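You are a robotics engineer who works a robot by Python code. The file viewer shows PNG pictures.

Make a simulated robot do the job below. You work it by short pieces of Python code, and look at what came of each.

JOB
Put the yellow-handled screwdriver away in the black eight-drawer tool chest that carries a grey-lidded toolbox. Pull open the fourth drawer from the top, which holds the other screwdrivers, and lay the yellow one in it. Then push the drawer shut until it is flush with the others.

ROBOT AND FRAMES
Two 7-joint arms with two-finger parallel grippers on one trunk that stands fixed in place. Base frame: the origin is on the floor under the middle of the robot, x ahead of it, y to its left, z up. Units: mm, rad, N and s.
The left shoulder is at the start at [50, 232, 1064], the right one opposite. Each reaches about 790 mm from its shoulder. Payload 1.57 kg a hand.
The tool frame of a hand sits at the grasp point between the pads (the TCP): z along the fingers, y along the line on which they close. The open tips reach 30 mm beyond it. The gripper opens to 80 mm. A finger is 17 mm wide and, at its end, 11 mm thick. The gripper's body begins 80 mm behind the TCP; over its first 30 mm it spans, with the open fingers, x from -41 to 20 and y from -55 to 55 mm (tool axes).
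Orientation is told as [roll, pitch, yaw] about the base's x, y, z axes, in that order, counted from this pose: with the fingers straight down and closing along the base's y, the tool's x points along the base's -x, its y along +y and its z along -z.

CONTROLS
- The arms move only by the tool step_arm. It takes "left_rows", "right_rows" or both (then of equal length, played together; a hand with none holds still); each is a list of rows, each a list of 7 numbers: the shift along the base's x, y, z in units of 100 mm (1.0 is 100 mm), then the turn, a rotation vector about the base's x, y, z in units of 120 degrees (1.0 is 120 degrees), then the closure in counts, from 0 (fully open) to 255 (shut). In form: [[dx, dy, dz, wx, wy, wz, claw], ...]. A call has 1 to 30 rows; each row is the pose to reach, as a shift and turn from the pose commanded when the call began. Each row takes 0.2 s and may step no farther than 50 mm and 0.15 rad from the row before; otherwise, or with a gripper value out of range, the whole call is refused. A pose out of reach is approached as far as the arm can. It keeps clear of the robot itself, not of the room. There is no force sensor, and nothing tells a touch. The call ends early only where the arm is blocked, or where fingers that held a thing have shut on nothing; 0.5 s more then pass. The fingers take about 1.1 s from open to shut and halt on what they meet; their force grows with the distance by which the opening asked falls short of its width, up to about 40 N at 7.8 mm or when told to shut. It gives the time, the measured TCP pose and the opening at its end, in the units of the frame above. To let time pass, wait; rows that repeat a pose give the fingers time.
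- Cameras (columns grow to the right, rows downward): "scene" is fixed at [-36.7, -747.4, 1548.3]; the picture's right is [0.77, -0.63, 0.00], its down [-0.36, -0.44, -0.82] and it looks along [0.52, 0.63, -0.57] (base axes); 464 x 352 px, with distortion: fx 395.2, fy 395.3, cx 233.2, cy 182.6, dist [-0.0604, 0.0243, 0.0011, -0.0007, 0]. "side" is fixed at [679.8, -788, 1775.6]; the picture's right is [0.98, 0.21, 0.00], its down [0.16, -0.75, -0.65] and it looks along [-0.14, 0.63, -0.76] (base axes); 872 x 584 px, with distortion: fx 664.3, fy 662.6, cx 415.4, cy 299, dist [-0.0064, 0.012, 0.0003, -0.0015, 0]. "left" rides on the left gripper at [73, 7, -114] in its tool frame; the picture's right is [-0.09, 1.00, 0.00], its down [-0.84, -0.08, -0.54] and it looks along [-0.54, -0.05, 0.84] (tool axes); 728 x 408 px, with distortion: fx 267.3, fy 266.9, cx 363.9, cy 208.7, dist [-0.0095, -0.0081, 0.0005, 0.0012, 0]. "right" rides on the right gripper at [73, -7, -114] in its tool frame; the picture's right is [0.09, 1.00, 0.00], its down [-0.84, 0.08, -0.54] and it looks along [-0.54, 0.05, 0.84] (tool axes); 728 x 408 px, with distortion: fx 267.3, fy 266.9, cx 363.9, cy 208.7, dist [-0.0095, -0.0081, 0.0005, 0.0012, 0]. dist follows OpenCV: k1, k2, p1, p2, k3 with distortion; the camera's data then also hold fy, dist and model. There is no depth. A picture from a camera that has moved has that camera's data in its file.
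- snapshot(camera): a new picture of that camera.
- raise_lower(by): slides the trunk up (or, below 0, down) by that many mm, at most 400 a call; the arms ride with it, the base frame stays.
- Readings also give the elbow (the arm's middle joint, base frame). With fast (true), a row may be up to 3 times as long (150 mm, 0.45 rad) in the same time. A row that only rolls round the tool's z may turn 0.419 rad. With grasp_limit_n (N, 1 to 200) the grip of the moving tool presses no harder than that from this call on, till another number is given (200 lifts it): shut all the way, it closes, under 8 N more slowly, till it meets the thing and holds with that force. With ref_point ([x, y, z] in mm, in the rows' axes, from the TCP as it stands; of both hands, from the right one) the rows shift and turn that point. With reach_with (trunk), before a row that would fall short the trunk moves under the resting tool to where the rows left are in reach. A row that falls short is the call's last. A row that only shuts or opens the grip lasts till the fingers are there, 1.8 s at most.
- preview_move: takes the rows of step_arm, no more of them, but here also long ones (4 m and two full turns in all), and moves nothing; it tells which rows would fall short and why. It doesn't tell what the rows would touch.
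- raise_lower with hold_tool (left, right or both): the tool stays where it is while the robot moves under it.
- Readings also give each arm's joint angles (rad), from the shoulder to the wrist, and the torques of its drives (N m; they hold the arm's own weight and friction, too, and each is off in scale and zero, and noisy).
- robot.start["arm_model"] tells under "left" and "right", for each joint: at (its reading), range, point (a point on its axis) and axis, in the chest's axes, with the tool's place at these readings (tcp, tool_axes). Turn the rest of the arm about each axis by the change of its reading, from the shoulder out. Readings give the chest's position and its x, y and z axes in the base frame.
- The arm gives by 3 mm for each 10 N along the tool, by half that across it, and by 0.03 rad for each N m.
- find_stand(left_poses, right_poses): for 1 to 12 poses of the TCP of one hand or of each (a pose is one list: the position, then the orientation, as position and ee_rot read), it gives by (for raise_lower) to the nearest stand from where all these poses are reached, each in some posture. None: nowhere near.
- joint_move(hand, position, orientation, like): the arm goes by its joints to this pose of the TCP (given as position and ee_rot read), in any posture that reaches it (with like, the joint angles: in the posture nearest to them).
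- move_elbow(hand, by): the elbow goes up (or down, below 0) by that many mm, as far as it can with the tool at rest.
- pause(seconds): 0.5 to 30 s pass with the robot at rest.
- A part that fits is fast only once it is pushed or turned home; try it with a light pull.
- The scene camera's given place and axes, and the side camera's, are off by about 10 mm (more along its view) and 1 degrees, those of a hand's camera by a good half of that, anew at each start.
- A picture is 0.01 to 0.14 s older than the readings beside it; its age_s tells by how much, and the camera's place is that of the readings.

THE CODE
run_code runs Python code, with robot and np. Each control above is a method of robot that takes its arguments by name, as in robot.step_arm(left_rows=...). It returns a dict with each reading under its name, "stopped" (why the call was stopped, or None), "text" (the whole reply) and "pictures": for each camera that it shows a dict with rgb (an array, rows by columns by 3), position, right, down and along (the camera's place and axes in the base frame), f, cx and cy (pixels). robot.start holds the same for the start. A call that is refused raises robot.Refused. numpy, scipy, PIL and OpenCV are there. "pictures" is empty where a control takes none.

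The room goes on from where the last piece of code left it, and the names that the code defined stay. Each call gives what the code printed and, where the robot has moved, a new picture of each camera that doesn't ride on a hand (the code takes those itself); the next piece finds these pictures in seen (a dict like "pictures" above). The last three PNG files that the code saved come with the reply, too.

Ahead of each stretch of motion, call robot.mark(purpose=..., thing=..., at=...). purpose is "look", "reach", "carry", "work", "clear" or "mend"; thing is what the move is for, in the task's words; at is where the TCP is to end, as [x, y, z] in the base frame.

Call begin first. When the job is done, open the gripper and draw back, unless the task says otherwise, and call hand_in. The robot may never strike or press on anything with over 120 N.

Request:
begin()

```text
The code runs in /workdir/runs/start0.
time_s: 0.0
left_position: [400.3, 94.0, 1242.3]
left_ee_rot: [-0.002, -0.002, 0.001]
left_width: 80.1
left_joint angles: [2.627, 0.119, -2.093, 0.885, 2.585, -2.011, 0.716]
left_joint torques: [9.58, 1.22, 1.79, -4.31, 0.04, 0.01, 0.1]
left_elbow: [202.7, 250.4, 1315.4]
right_position: [425.4, -209.5, 1205.4]
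right_ee_rot: [0.001, 0.001, 0.0]
right_width: 80.1
right_joint angles: [2.527, 0.461, -1.974, 1.105, 2.304, -2.011, 0.634]
right_joint torques: [14.12, -1.03, 3.46, -3.48, 0.02, -0.06, 0.01]
right_elbow: [214.5, -347.1, 1280.1]
trunk travel left (down, up): [-233.0, 210.0]
chest position: [-0.1, 0.7, 1063.6]
chest axes: [[1.0, 0.0, 0.0], [0.0, 1.0, 0.0], [0.0, 0.0, 1.0]]
at 0 s; pictures: scene, side
```

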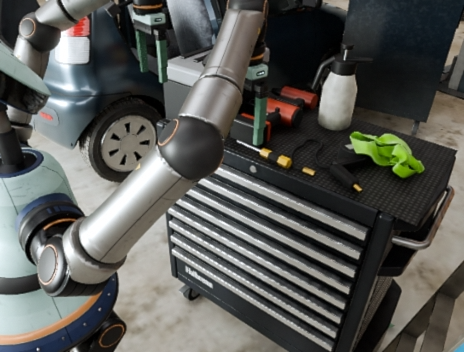

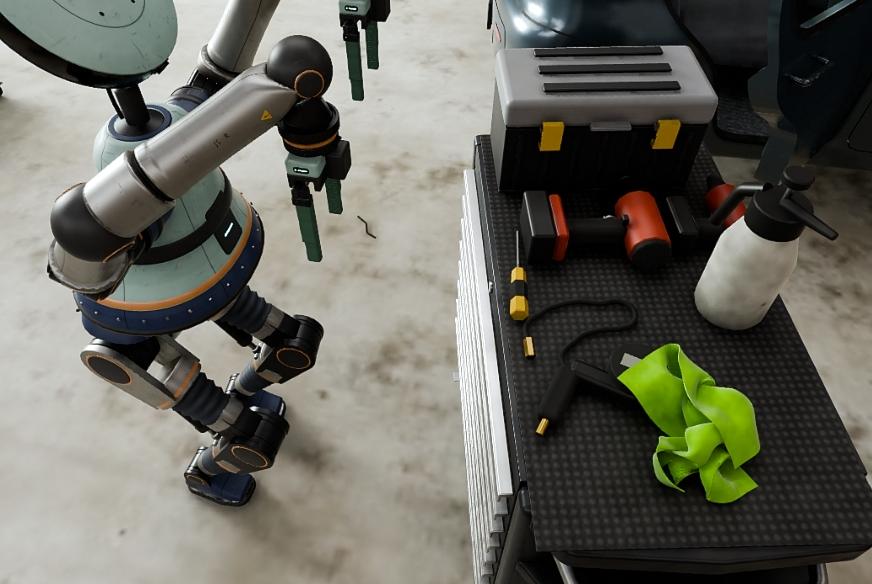

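```python
import numpy as np, cv2, json
from PIL import Image
print(robot.start.keys())
print(robot.start['text'])
print(robot.start['arm_model'])
P={}
for c in ['scene','side','left','right']:
    r=robot.snapshot(camera=c)
    P[c]=r['pictures'][c]
    print(c,{k:v for k,v in P[c].items() if k!='rgb'})
def save(p,name,scale=2,crop=None):
    a=p['rgb'] if isinstance(p,dict) else p
    if crop: a=a[crop[1]:crop[3],crop[0]:crop[2]]
    a=cv2.resize(np.ascontiguousarray(a),None,fx=scale,fy=scale,interpolation=cv2.INTER_CUBIC)
    Image.fromarray(a).save(name)
save(P['scene'],'scene.png',3)
save(P['left'],'left.png',2)
save(P['right'],'right.png',2)
```

```text
dict_keys(['stopped', 'text', 'time_s', 'left_position', 'left_ee_rot', 'left_width', 'left_joint angles', 'left_joint torques', 'left_elbow', 'right_position', 'right_ee_rot', 'right_width', 'right_joint angles', 'right_joint torques', 'right_elbow', 'trunk travel left (down, up)', 'chest position', 'chest axes', 'pictures', 'arm_model'])
time_s: 0.0
left_position: [400.3, 94.0, 1242.3]
left_ee_rot: [-0.002, -0.002, 0.001]
left_width: 80.1
left_joint angles: [2.627, 0.119, -2.093, 0.885, 2.585, -2.011, 0.716]
left_joint torques: [9.58, 1.22, 1.79, -4.31, 0.04, 0.01, 0.1]
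left_elbow: [202.7, 250.4, 1315.4]
right_position: [425.4, -209.5, 1205.4]
right_ee_rot: [0.001, 0.001, 0.0]
right_width: 80.1
right_joint angles: [2.527, 0.461, -1.974, 1.105, 2.304, -2.011, 0.634]
right_joint torques: [14.12, -1.03, 3.46, -3.48, 0.02, -0.06, 0.01]
right_elbow: [214.5, -347.1, 1280.1]
trunk travel left (down, up): [-233.0, 210.0]
chest position: [-0.1, 0.7, 1063.6]
chest axes: [[1.0, 0.0, 0.0], [0.0, 1.0, 0.0], [0.0, 0.0, 1.0]]
{'left': {'at': [2.62672, 0.11868, -2.09195, 0.88523, 2.58466, -2.0101, 0.71471], 'range': [[-1.15192, 2.96706], [-0.40143, 2.56563], [-2.56563, 2.56563], [0.03491, 2.51327], [-2.86234, 2.86234], [-2.00713, 2.00713], [-3.00197, 3.00197]], 'point': [[50.0, 167.7, 0.0], [50.0, 232.1, 0.0], [93.2, 242.5, 76.4], [203.7, 249.7, 251.4], [267.5, 208.5, 305.7], [400.1, 93.9, 388.3], [400.1, 93.8, 333.3]], 'axis': [[0.0, -1.0, 0.0], [-0.8704, 0.0, 0.4924], [-0.4889, -0.1184, -0.8643], [0.7258, 0.4944, -0.4783], [-0.6841, 0.5916, -0.4266], [-0.6542, -0.7563, 0.0002], [-0.001, 0.0012, 1.0]], 'slides': [False, False, False, False, False, False, False], 'tcp': [400.3, 93.6, 178.3], 'tool_axes': [[-1.0, -0.0017, -0.001], [-0.0017, 1.0, -0.0012], [0.001, -0.0012, -1.0]]}, 'right': {'at': [2.52671, 0.46024, -1.97414, 1.10392, 2.30314, -2.0101, 0.63373], 'range': [[-1.15192, 2.96706], [-0.40143, 2.56563], [-2.56563, 2.56563], [0.03491, 2.51327], [-2.86234, 2.86234], [-2.00713, 2.00713], [-3.00197, 3.00197]], 'point': [[50.0, -167.7, 0.0], [50.0, -232.1, 0.0], [95.7, -271.3, 64.7], [213.3, -346.4, 217.7], [284.1, -312.9, 268.6], [425.4, -209.0, 351.0], [425.4, -209.0, 296.0]], 'axis': [[0.0, -1.0, 0.0], [0.8168, 0.0, -0.5769], [0.5168, -0.4442, 0.7318], [-0.6508, 0.3516, 0.673], [0.7293, 0.5359, 0.4252], [0.5922, -0.8058, 0.0], [0.0, 0.0, -1.0]],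 'slides': [False, False, False, False, False, False, False], 'tcp': [425.4, -209.0, 141.0], 'tool_axes': [[-1.0, 0.0001, 0.0], [0.0001, 1.0, 0.0], [0.0, 0.0, -1.0]]}}
scene {'position': array([ -36.7, -747.4, 1548.3]), 'right': array([ 0.7726, -0.6349,  0.    ]), 'down': array([-0.363 , -0.4417, -0.8204]), 'along': array([ 0.5209,  0.6338, -0.5717]), 'f': 395.2, 'cx': 233.2, 'cy': 182.6, 'fy': 395.3, 'dist': array([-0.0604,  0.0243,  0.0011, -0.0007,  0.    ]), 'model': 'radial', 'age_s': 0.089}
side {'position': array([ 679.8, -788. , 1775.6]), 'right': array([0.9771, 0.2129, 0.    ]), 'down': array([ 0.1625, -0.7456, -0.6463]), 'along': array([-0.1376,  0.6314, -0.7631]), 'f': 664.3, 'cx': 415.4, 'cy': 299.0, 'fy': 662.6, 'dist': array([-0.0064,  0.012 ,  0.0003, -0.0015,  0.    ]), 'model': 'radial', 'age_s': 0.086}
left {'position': array([ 327.4,  101.7, 1356.2]), 'right': array([ 0.0911,  0.9958, -0.0012]), 'down': array([ 0.836 , -0.0759,  0.5435]), 'along': array([ 0.5411, -0.0505, -0.8394]), 'f': 267.3, 'cx': 363.9, 'cy': 208.7, 'fy': 266.9, 'dist': array([-0.0095, -0.0081,  0.0005,  0.0012,  0.    ]), 'model': 'radial', 'age_s': 0.037}
right {'position': array([ 352.8, -216.3, 1318.5]), 'right': array([-9.250e-02,  9.958e-01, -5.000e-04]), 'down': array([0.8359, 0.0779, 0.5433]), 'along': array([ 0.541 ,  0.0498, -0.8396]), 'f': 267.3, 'cx': 363.9, 'cy': 208.7, 'fy': 266.9, 'dist': array([-0.0095, -0.0081,  0.0005,  0.0012,  0.    ]), 'model': 'radial', 'age_s': 0.036}
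at 0 s; pictures: scene.png, left.png, right.png
```

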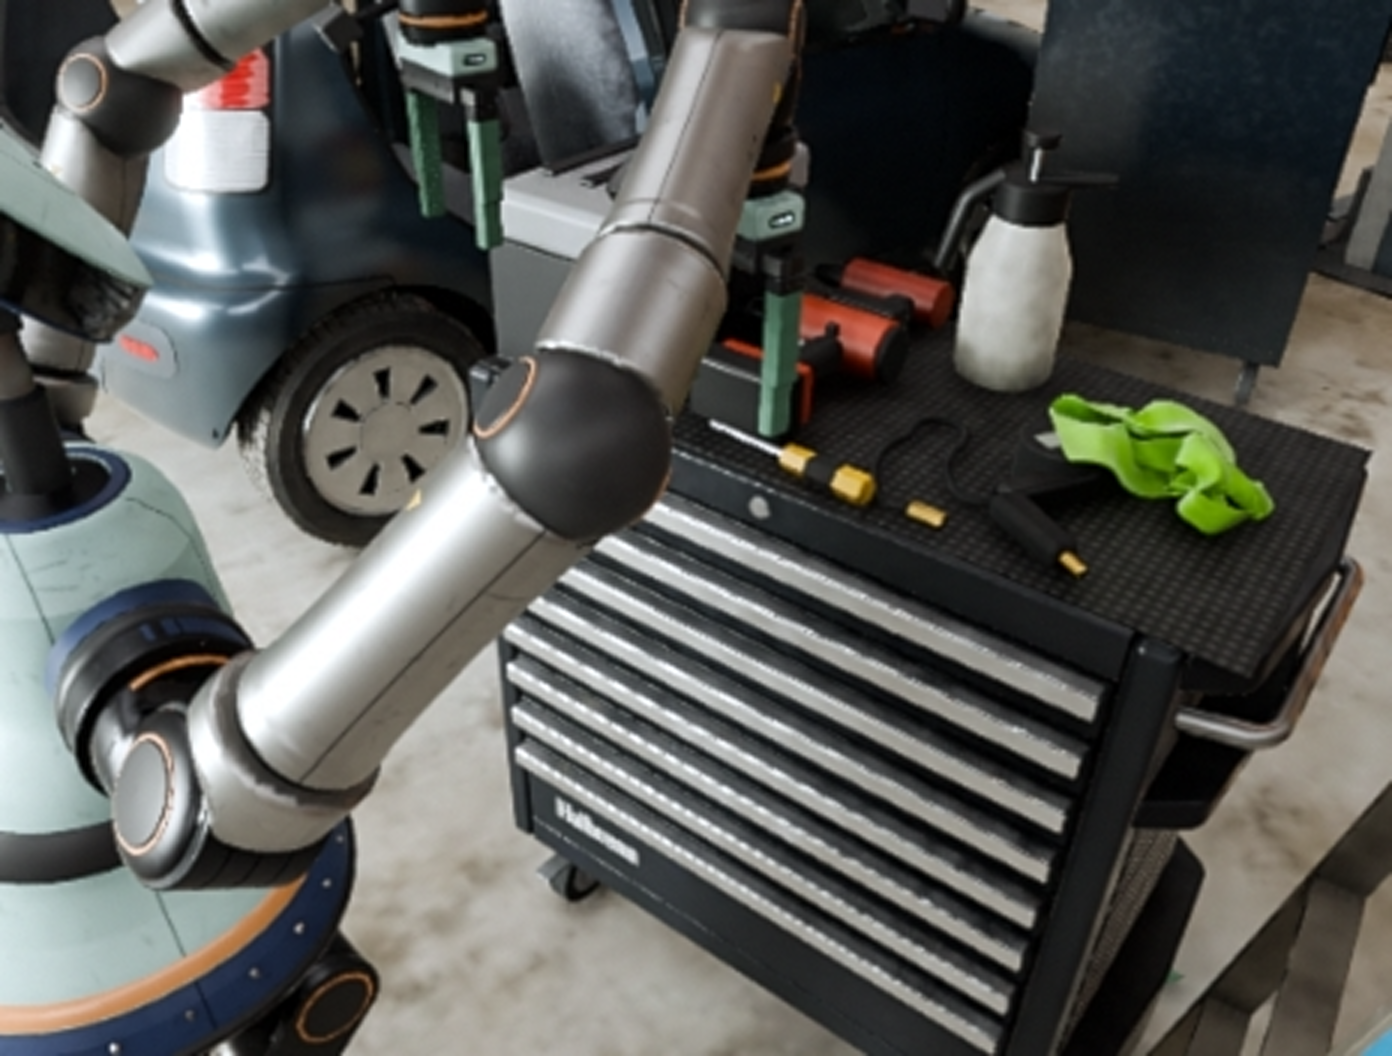

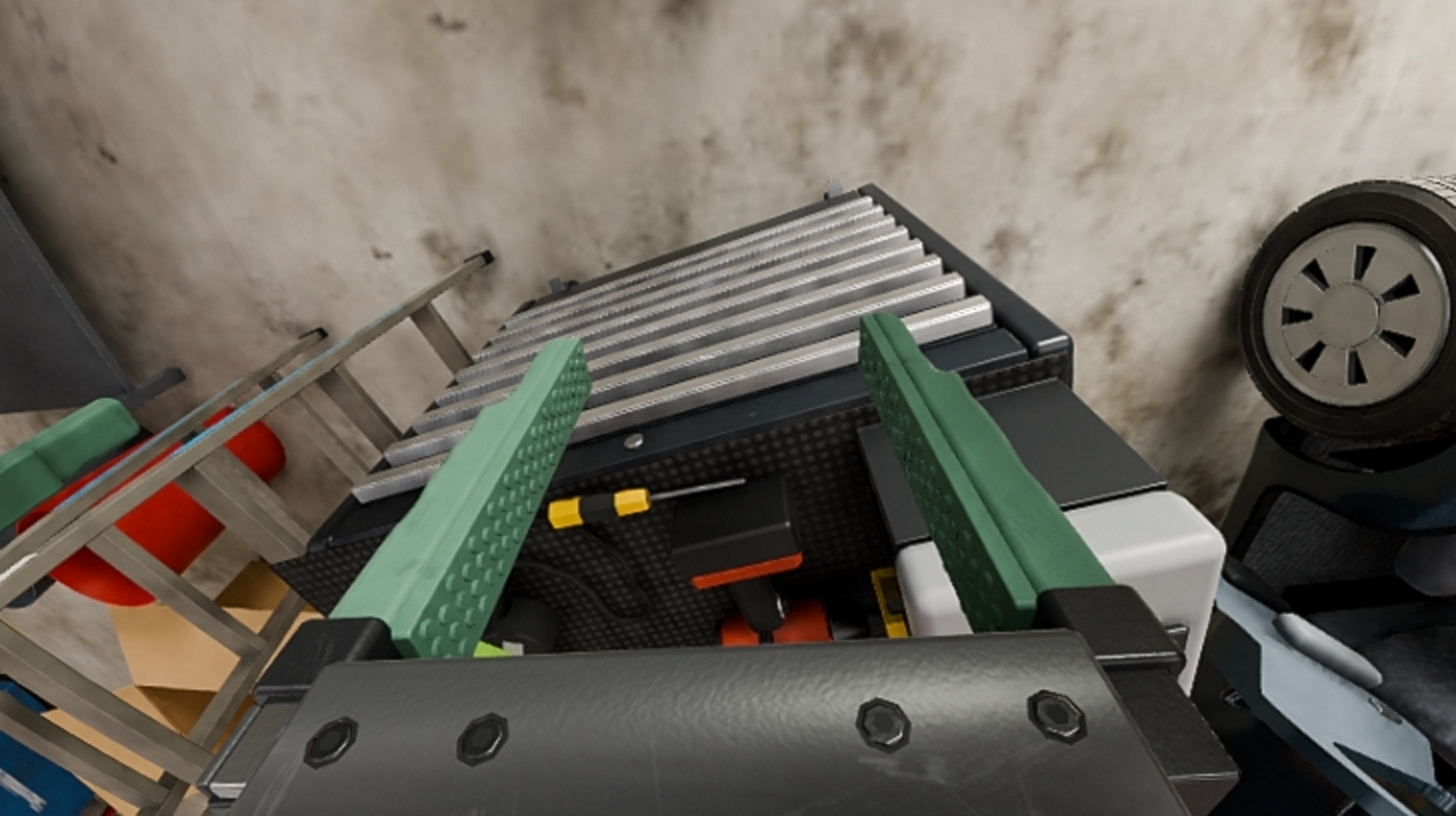

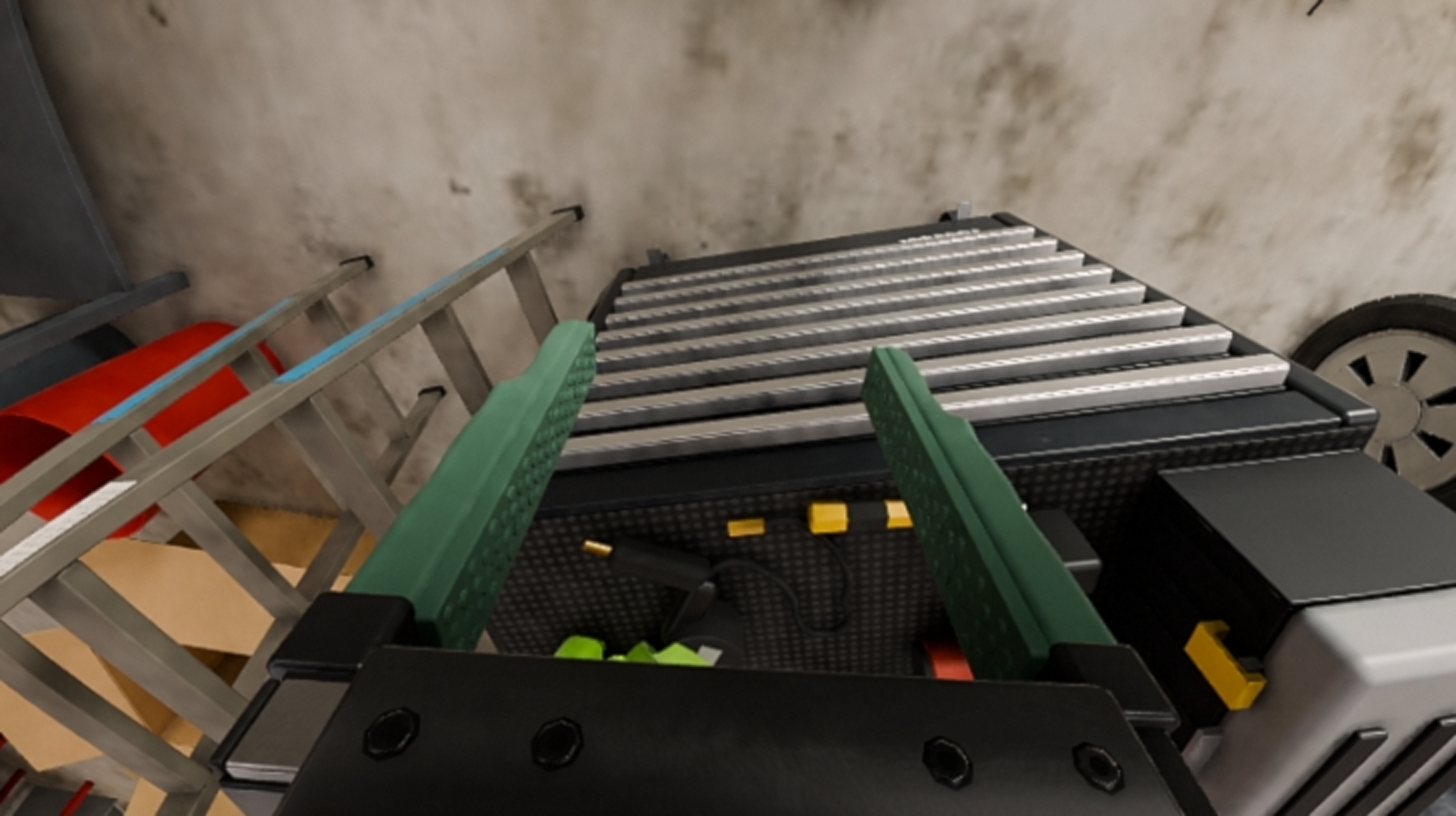

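```python
def savegrid(p,name,crop,scale=6,step=10,gamma=1.0):
    a=p['rgb'] if isinstance(p,dict) else p
    x0,y0,x1,y1=crop
    a=a[y0:y1,x0:x1]
    a=(255*(a/255.0)**gamma).astype(np.uint8)
    a=cv2.resize(np.ascontiguousarray(a),None,fx=scale,fy=scale,interpolation=cv2.INTER_CUBIC)
    for x in range((x0//step+1)*step,x1,step):
        X=int((x-x0+0.5)*scale); cv2.line(a,(X,0),(X,8),(255,255,0),1)
        if x%(2*step)==0: cv2.putText(a,str(x),(X-14,22),0,0.45,(255,255,0),1)
    for y in range((y0//step+1)*step,y1,step):
        Y=int((y-y0+0.5)*scale); cv2.line(a,(0,Y),(8,Y),(255,255,0),1)
        if y%(2*step)==0: cv2.putText(a,str(y),(10,Y+4),0,0.45,(255,255,0),1)
    Image.fromarray(a).save(name)
savegrid(P['scene'],'a.png',(280,180,420,352),7,gamma=0.6)
savegrid(P['side'],'b.png',(440,430,580,584),7,gamma=0.6)
savegrid(P['side'],'c.png',(430,110,680,380),4,gamma=0.6)
```

```text
at 0 s; pictures: a.png, b.png, c.png
```

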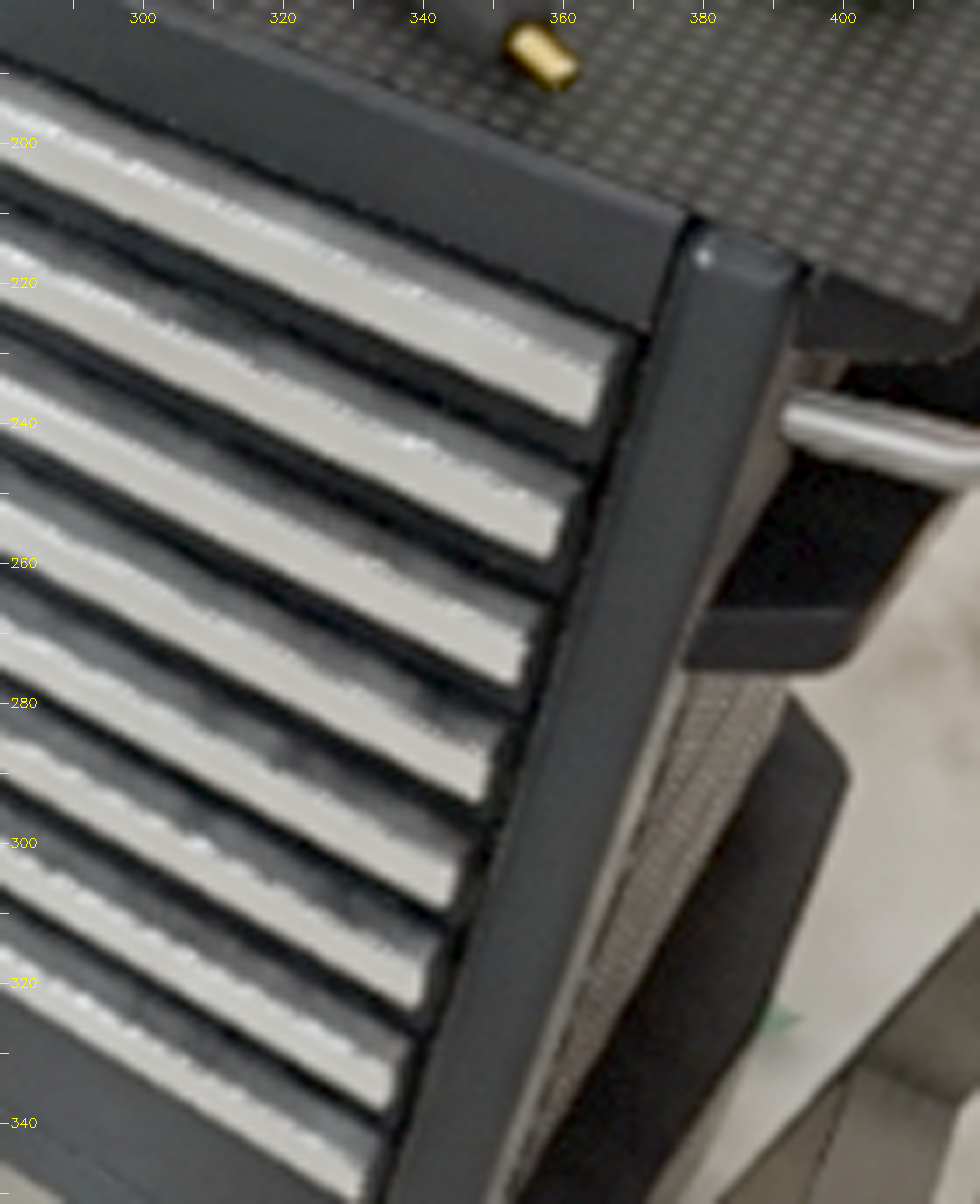

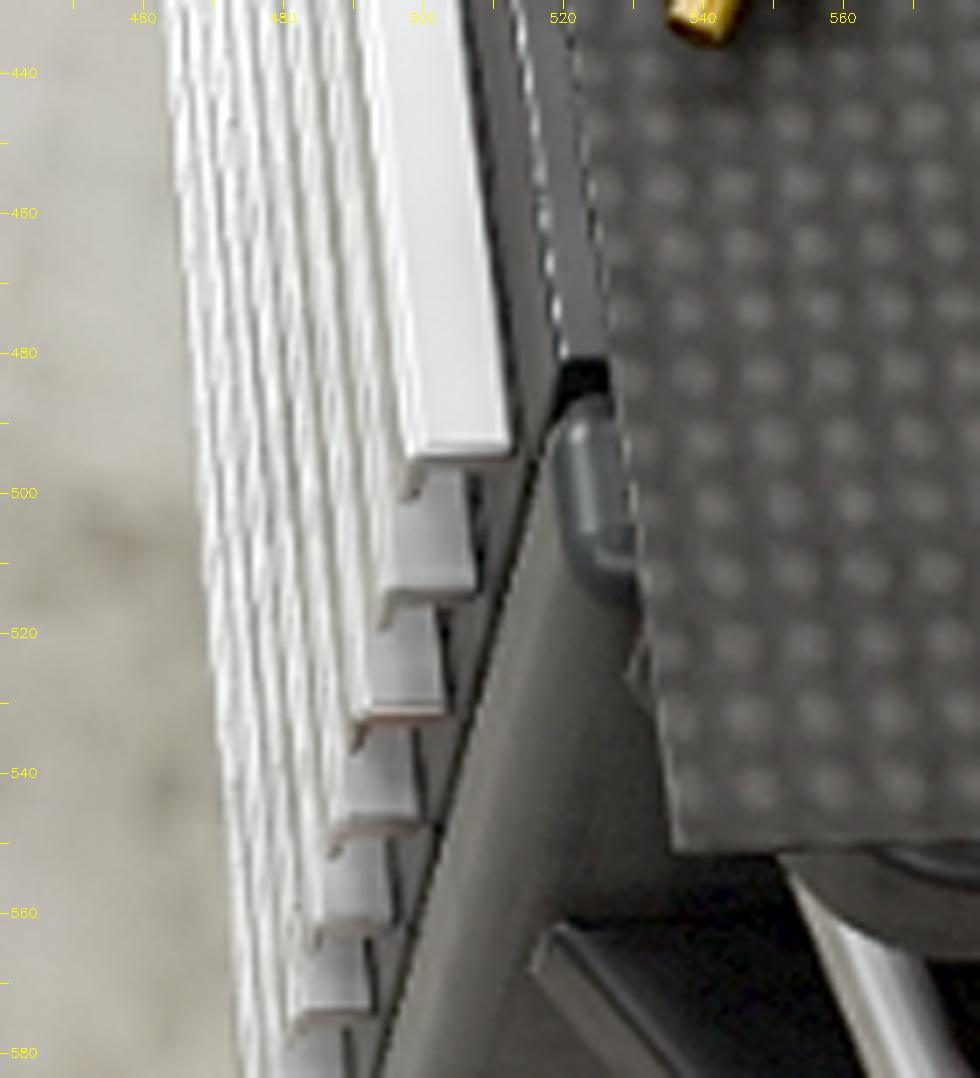

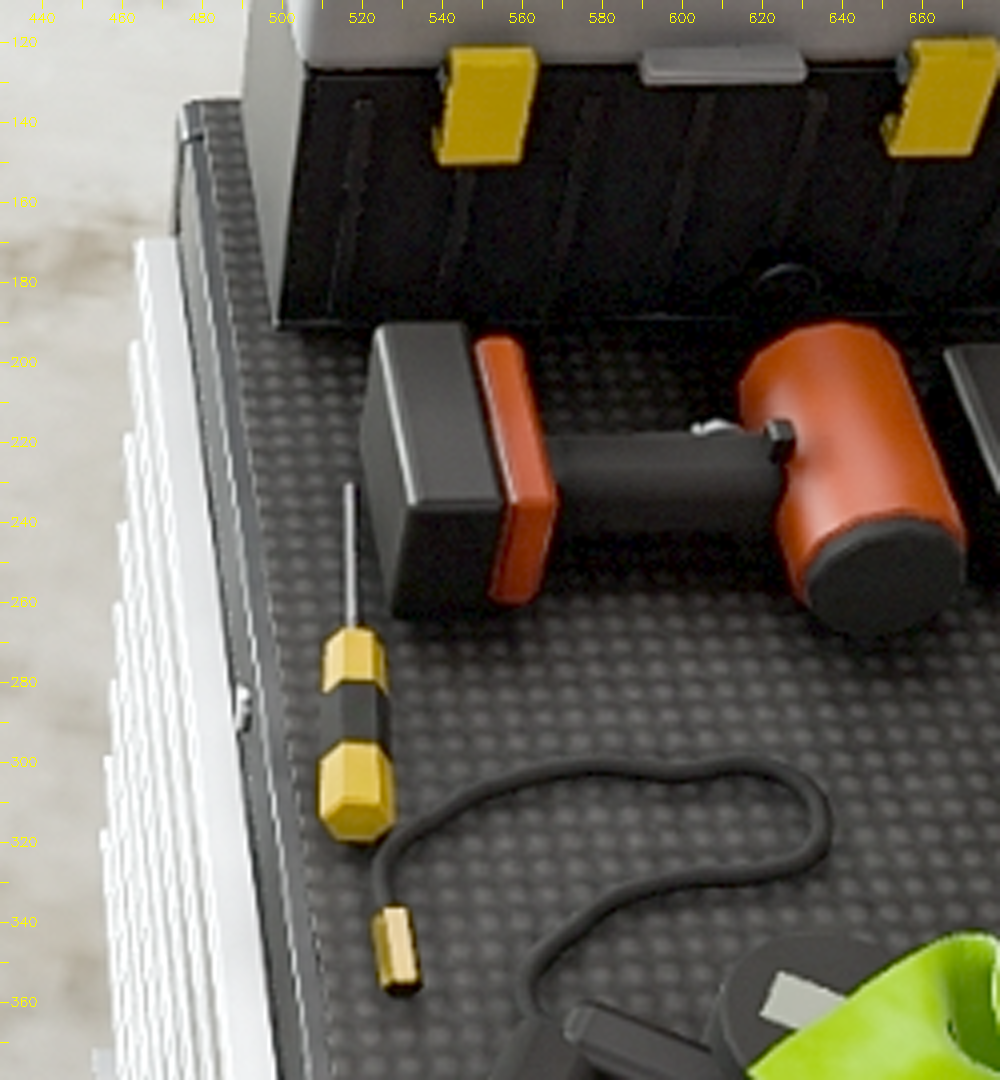

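```python
savegrid(P['left'],'a.png',(400,80,560,210),8,gamma=0.7)
savegrid(P['right'],'b.png',(480,90,710,240),6,gamma=0.7)
savegrid(P['left'],'c.png',(140,130,400,300),5,gamma=0.7)
```

```text
at 0 s; pictures: a.png, b.png, c.png
```

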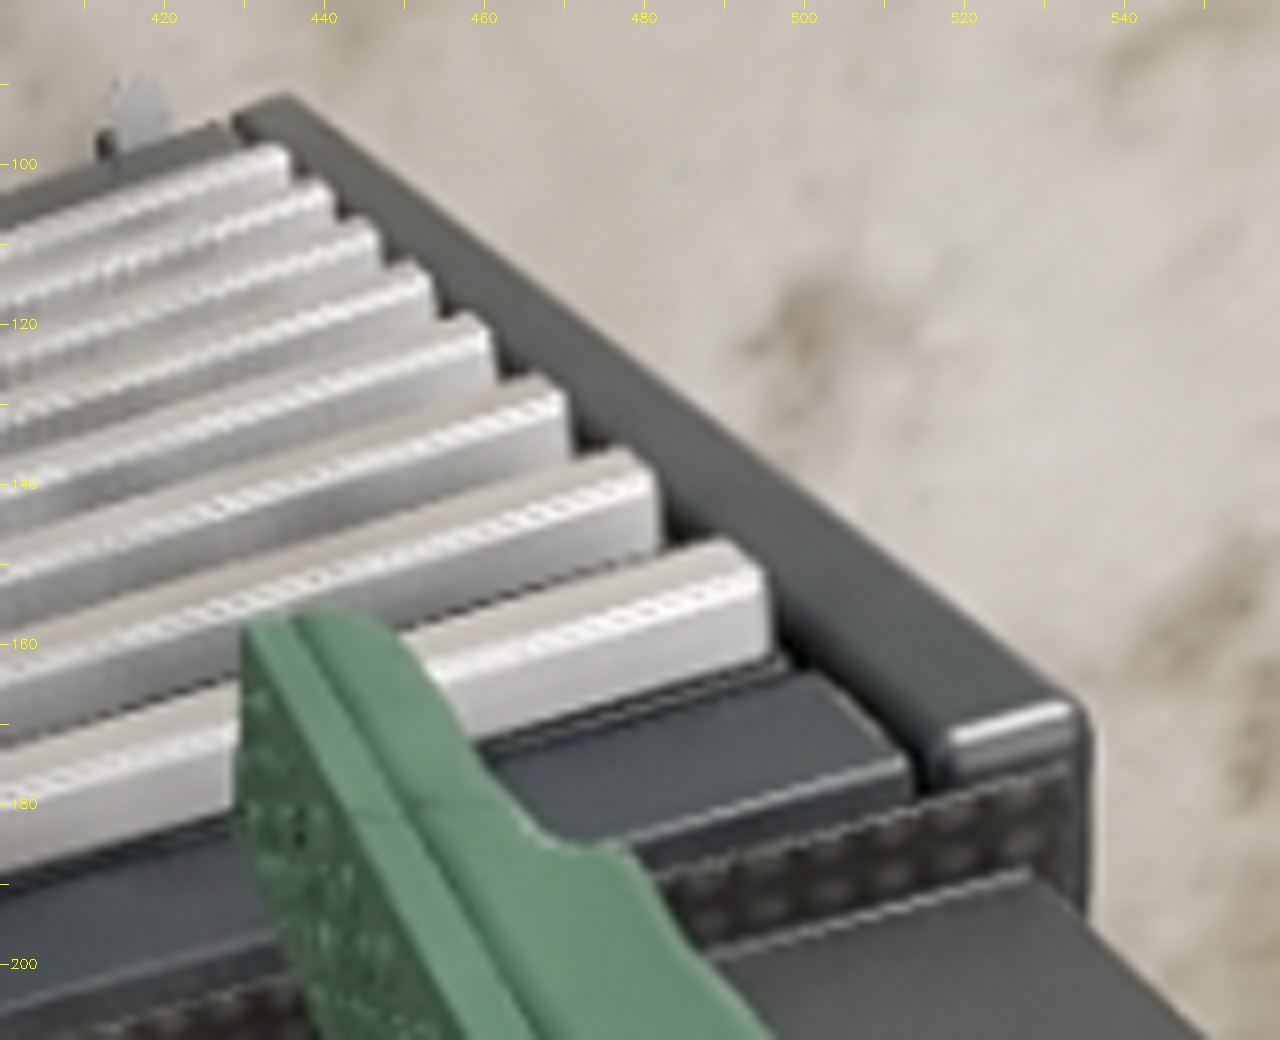

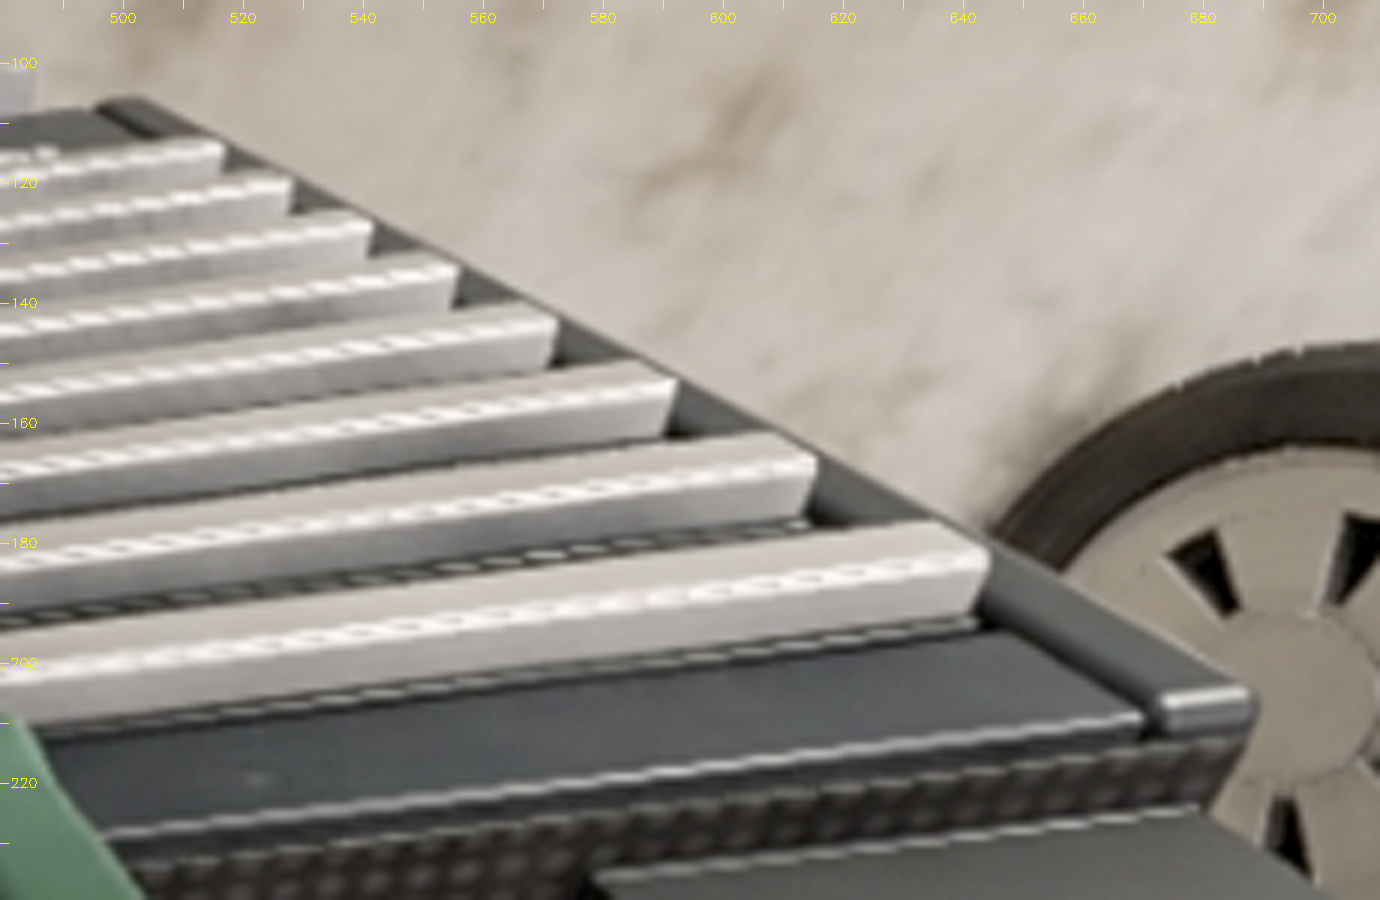

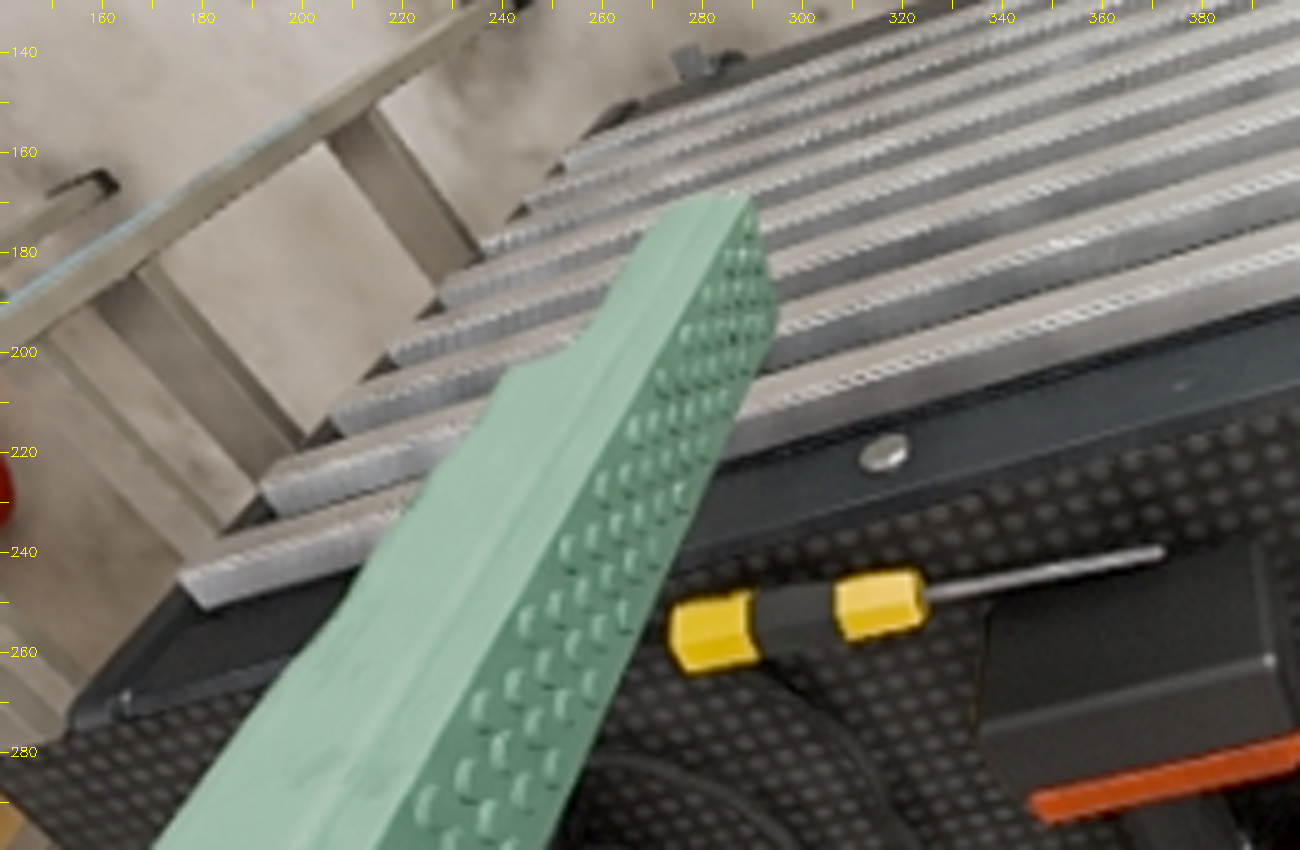

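```python
from scipy.spatial.transform import Rotation as Rot
from scipy.optimize import least_squares
np.set_printoptions(precision=2,suppress=True,linewidth=150)
def camR(p):
    R=np.array([p['right'],p['down'],p['along']],float).T
    U,_,Vt=np.linalg.svd(R); return U@Vt
def Kof(p): return np.array([[p['f'],0,p['cx']],[0,p['fy'],p['cy']],[0,0,1.]])
def pose(p,c=None):
    R=camR(p); t=np.array(p['position'],float)
    if c is not None:
        t=t+R@c[:3]; R=R@Rot.from_rotvec(c[3:]).as_matrix()
    return R,t
def proj(p,X,c=None):
    R,t=pose(p,c); X=np.atleast_2d(X).astype(float)
    Y=(X-t)@R
    x=Y[:,0]/Y[:,2]; y=Y[:,1]/Y[:,2]; k1,k2,p1,p2,k3=p['dist']
    r2=x*x+y*y; d=1+k1*r2+k2*r2*r2
    xd=x*d+2*p1*x*y+p2*(r2+2*x*x); yd=y*d+p1*(r2+2*y*y)+2*p2*x*y
    return np.c_[p['f']*xd+p['cx'],p['fy']*yd+p['cy']]
def ray(p,uv,c=None):
    R,t=pose(p,c)
    xy=cv2.undistortPoints(np.array([[uv]],float),Kof(p),np.array(p['dist'],float))[0,0]
    d=R@np.array([xy[0],xy[1],1]); return t,d/np.linalg.norm(d)
def onz(p,uv,z,c=None):
    t,d=ray(p,uv,c); return t+d*(z-t[2])/d[2]
def tri(rs):
    A=np.zeros((3,3));b=np.zeros(3)
    for t,d in rs:
        M=np.eye(3)-np.outer(d,d);A+=M;b+=M@t
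    X=np.linalg.solve(A,b); return X,[np.linalg.norm(np.cross(X-t,d)) for t,d in rs]
# (cam, k, end, kind, uv)
obs=[]
for k,uv in enumerate([(363.5,240.5),(358.1,259.6),(353.1,277.8),(348.2,294.2),(343.5,309.4),(339.2,323.8),(334.9,338.2)]): obs.append(('scene',k,-1,'lb',uv))
obs+= [('scene',0,-1,'tb',(368.1,227.6)),('scene',0,-1,'tf',(365.6,232.6))]
for k,(a,b) in enumerate([((498.1,494.1),(512.8,493.5)),((494.2,514.5),(507.6,513.8)),((490.5,531.5),(503.2,530.6)),((487.1,546.9),(499.5,546.4)),((484.1,560.9),(495.8,560.6)),((481.2,574.2),(492.5,573.8))]):
    obs+=[('side',k,-1,'tf',a),('side',k,-1,'tb',b)]
obs+=[('side',0,-1,'lb',(496.6,500.9)),('side',0,1,'tb',(473.5,169.3))]
for k,uv in enumerate([(463.8,169.5),(462.3,195),(460.8,218),(459.3,240.3),(458.3,260.5),(457,280),(456,299),(454.8,317.3)]): obs.append(('side',k,1,'tf',uv))
for k,uv in enumerate([(495.1,151),(481.4,138.5),(470.3,128.8),(460.8,120.5),(453.3,113.5),(446.8,107.9),(441.1,102.9),(435.5,98.3)]): obs.append(('left',k,1,'tf',uv))
obs+=[('left',0,1,'tb',(496.4,160.8)),('left',0,1,'lb',(490.4,146.6)),('left',1,1,'lb',(477.3,135.4)),('left',0,-1,'tb',(180.5,251.3))]
for k,uv in enumerate([(175.5,244.5),(191.5,226.9),(204.9,212.1),(216.9,199.5),(226.9,188.1)]): obs.append(('left',k,-1,'tf',uv))
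for k,uv in enumerate([(644.5,181.7),(615.7,165.8),(592.3,153),(572.5,142.5),(556,133.8),(541.7,126.5),(528.2,119.5),(516.8,113.7)]): obs.append(('right',k,1,'tf',uv))
obs+=[('right',0,1,'tb',(641.8,192)),('right',0,1,'lb',(635.7,176.2))]
ties={'lock':{'scene':(252.7,168.7),'side':(490.2,286.3),'left':(316.5,220.2)},
      'tip':{'scene':(236.5,140.8),'side':(516.3,230.3),'left':(372.3,240)},
      'plug':{'scene':(308,171),'side':(528.7,346.8),'right':(372.5,263.3)},
      'noz':{'scene':(357.2,187.6),'side':(541.8,426.5),'right':(298.5,273.7)}}
cams=['scene','side','left','right']
def hp(m,k,end,kind):
    ox,oy,th,L,D,H=m[:6]; z=m[6+k]
    n=np.array([np.cos(th),np.sin(th),0]);u=np.array([-np.sin(th),np.cos(th),0])
    X=np.array([ox,oy,z])+u*end*L/2
    if kind=='tb': X=X+n*D
    if kind=='lb': X=X-np.array([0,0,H])
    return X
def res(v):
    m=v[:14]; C={c:v[14+6*i:20+6*i] for i,c in enumerate(cams)}; T=v[38:].reshape(-1,3)
    r=[]
    for c,k,e,kind,uv in obs: r+=list((proj(P[c],hp(m,k,e,kind),C[c])[0]-uv)/0.6)
    for X,(nm,o) in zip(T,ties.items()):
        for c,uv in o.items(): r+=list((proj(P[c],X,C[c])[0]-uv)/0.8)
    for c in cams:
        s=1 if c in('scene','side') else 0.55
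        r+=list(C[c][:3]/(np.array([6,6,10])*s))+list(C[c][3:]/(0.011*s))
    return np.array(r)
T0=[tri([ray(P[c],uv) for c,uv in o.items()]) for o in ties.values()]
print(T0)
v0=np.r_[560,0,0.2,700,20,20,850-60*np.arange(8),np.zeros(24),np.ravel([t[0] for t in T0])]
s=least_squares(res,v0,x_scale='jac',loss='soft_l1')
v=s.x; cov=np.linalg.inv(s.jac.T@s.jac); sd=np.sqrt(np.diag(cov))
print(v[:14],v[2],sd[:14],sd[2]); print(np.diff(v[6:14]))
C={c:v[14+6*i:20+6*i] for i,c in enumerate(cams)}
for c in cams: print(c,C[c][:3],np.degrees(C[c][3:]))
print(v[38:].reshape(-1,3)); print(np.sqrt(np.mean(s.fun**2)),np.abs(s.fun).max())
savegrid(P['side'],'a.png',(270,0,410,280),4,gamma=0.7)
savegrid(P['scene'],'b.png',(120,0,330,190),6,gamma=0.7)
```

```text
[(array([638.79, -20.75, 910.01]), [np.float64(2.620757370258849), np.float64(6.8749164403933385), np.float64(5.586947980995234)]), (array([668.75,  90.23, 946.81]), [np.float64(2.999795197585955), np.float64(5.006134047335336), np.float64(3.9401788594343805)]), (array([ 719.82, -161.87,  941.78]), [np.float64(3.312702903612377), np.float64(5.252471085007823), np.float64(3.8449910932346434)]), (array([ 751.42, -303.77,  950.63]), [np.float64(4.813516562620872), np.float64(6.408091423769112), np.float64(3.660634562956769)])]
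[615.14 -28.91   0.24 731.03  20.84  23.69 877.53 804.92 734.92 663.77 593.53 521.81 445.11 367.25] 0.23997133682187122 [ 3.93  3.24  0.    7.21  0.5   1.13  5.69  6.33  6.99  7.69  8.39  9.24 10.01 10.8 ] 0.004423073935011108
[-72.61 -70.   -71.15 -70.24 -71.72 -76.7  -77.86]
scene [-1.72 -0.92  3.03] [-0.03  0.21 -0.93]
side [ -2.57  -1.88 -16.23] [-0.21 -0.5   0.1 ]
left [-0.43  0.92  2.29] [ 0.07 -0.11 -0.43]
right [ 0.25 -0.8   1.83] [-0.11 -0.13 -0.03]
[[ 633.94  -24.51  913.31]
 [ 662.57   85.99  950.57]
 [ 712.89 -167.22  948.49]
 [ 746.22 -307.03  955.84]]
0.4428493274110139 1.87414186875003
at 0 s; pictures: a.png, b.png
```

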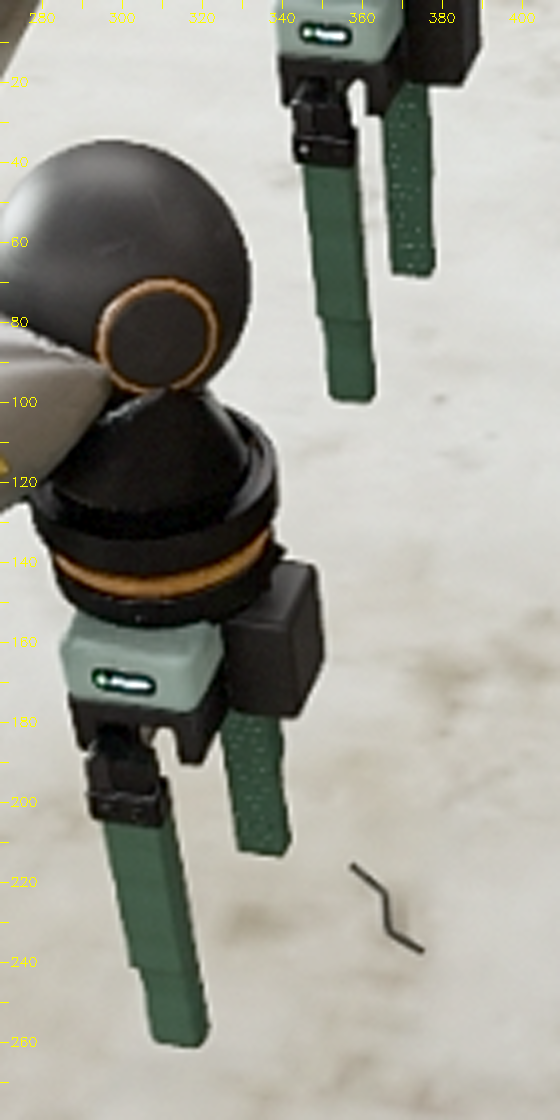

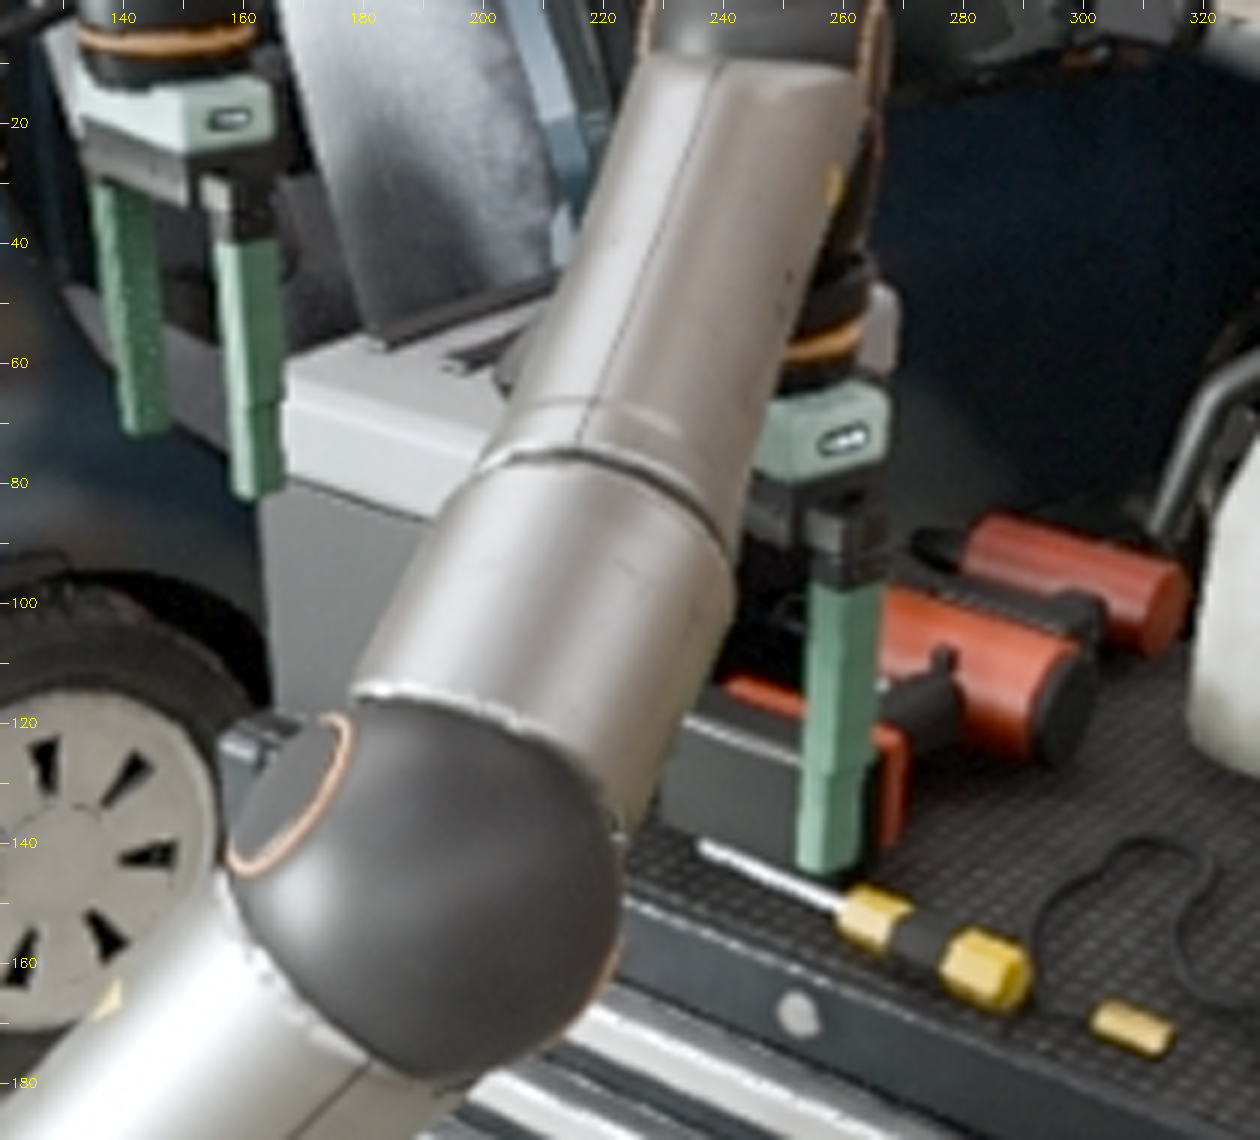

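```python
R0=np.diag([-1.,1,-1])
def Rof(rpy): return Rot.from_euler('xyz',rpy).as_matrix()@R0
def rpyof(R): return Rot.from_matrix(R@R0.T).as_euler('xyz')
S=robot.start
def tp(h,loc,st=S): return np.array(st[h+'_position'])+Rof(st[h+'_ee_rot'])@np.array(loc,float)
known=[('side',tp('right',[0,-49,29]),(313.8,261)),('side',tp('right',[0,40,30]),(334.8,213.3)),('side',tp('left',[0,-49,29]),(357.3,100)),('side',tp('left',[0,40,30]),(372.5,68.5)),
('scene',tp('left',[0,41,30]),(143.5,72)),('scene',tp('left',[0,-47,30]),(162.3,82)),('scene',tp('right',[0,-47,30]),(257.8,144.5))]
for c,X,uv in known: print(c,proj(P[c],X,C[c]),proj(P[c],X),uv)
def res2(v):
    C={c:v[14+6*i:20+6*i] for i,c in enumerate(cams)}
    return np.r_[res(v),np.ravel([(proj(P[c],X,C[c])[0]-uv)/1.0 for c,X,uv in known])]
s=least_squares(res2,v,x_scale='jac')
v=s.x; cov=np.linalg.inv(s.jac.T@s.jac); sd=np.sqrt(np.diag(cov))
print(v[:14],v[2],sd[:14],sd[2]); print(np.diff(v[6:14]))
C={c:v[14+6*i:20+6*i] for i,c in enumerate(cams)}
for c in cams: print(c,C[c][:3],np.degrees(C[c][3:]))
print(v[38:].reshape(-1,3)); print(np.sqrt(np.mean(s.fun**2)),np.abs(s.fun).max())
for c,X,uv in known: print(c,proj(P[c],X,C[c]),uv)
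savegrid(P['side'],'a.png',(475,480,525,570),14,step=5,gamma=0.8)
savegrid(P['right'],'b.png',(150,140,590,360),3,gamma=0.7)
```

```text
side [[316.2  259.78]] [[306.17 259.81]] (313.8, 261)
side [[336.7  213.66]] [[327.46 213.01]] (334.8, 213.3)
side [[359.58  98.97]] [[351.37  96.93]] (357.3, 100)
side [[374.51  68.74]] [[366.75  66.6 ]] (372.5, 68.5)
scene [[144.72  71.69]] [[144.01  73.42]] (143.5, 72)
scene [[162.92  81.69]] [[162.26  83.06]] (162.3, 82)
scene [[256.76 142.52]] [[256.56 142.04]] (257.8, 144.5)
[616.74 -27.33   0.24 728.74  20.79  23.76 878.38 806.03 736.31 665.52 595.51 524.07 447.62 370.25] 0.23822044321194058 [1.38 2.22 0.   3.79 0.44 0.92 2.94 3.37 3.78 4.23 4.69 5.26 5.75 6.28] 0.0028308997515225864
[-72.35 -69.72 -70.79 -70.01 -71.44 -76.45 -77.37]
scene [-4.71 -3.94  8.55] [-0.06  0.39 -0.81]
side [ -1.41  -2.6  -11.79] [-0.18 -0.45  0.18]
left [0.41 2.43 3.74] [ 0.03 -0.09 -0.34]
right [1.09 0.43 3.41] [-0.18 -0.09  0.04]
[[ 635.54  -23.36  914.3 ]
 [ 664.33   86.69  951.42]
 [ 713.93 -165.96  949.58]
 [ 746.86 -305.26  956.89]]
0.45581870256943124 1.688521208424542
side [[314.   260.72]] (313.8, 261)
side [[334.64 214.32]] (334.8, 213.3)
side [[357.6   99.11]] (357.3, 100)
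side [[372.62  68.77]] (372.5, 68.5)
scene [[143.86  72.2 ]] (143.5, 72)
scene [[162.26  82.28]] (162.3, 82)
scene [[257.14 143.58]] (257.8, 144.5)
at 0 s; pictures: a.png, b.png
```

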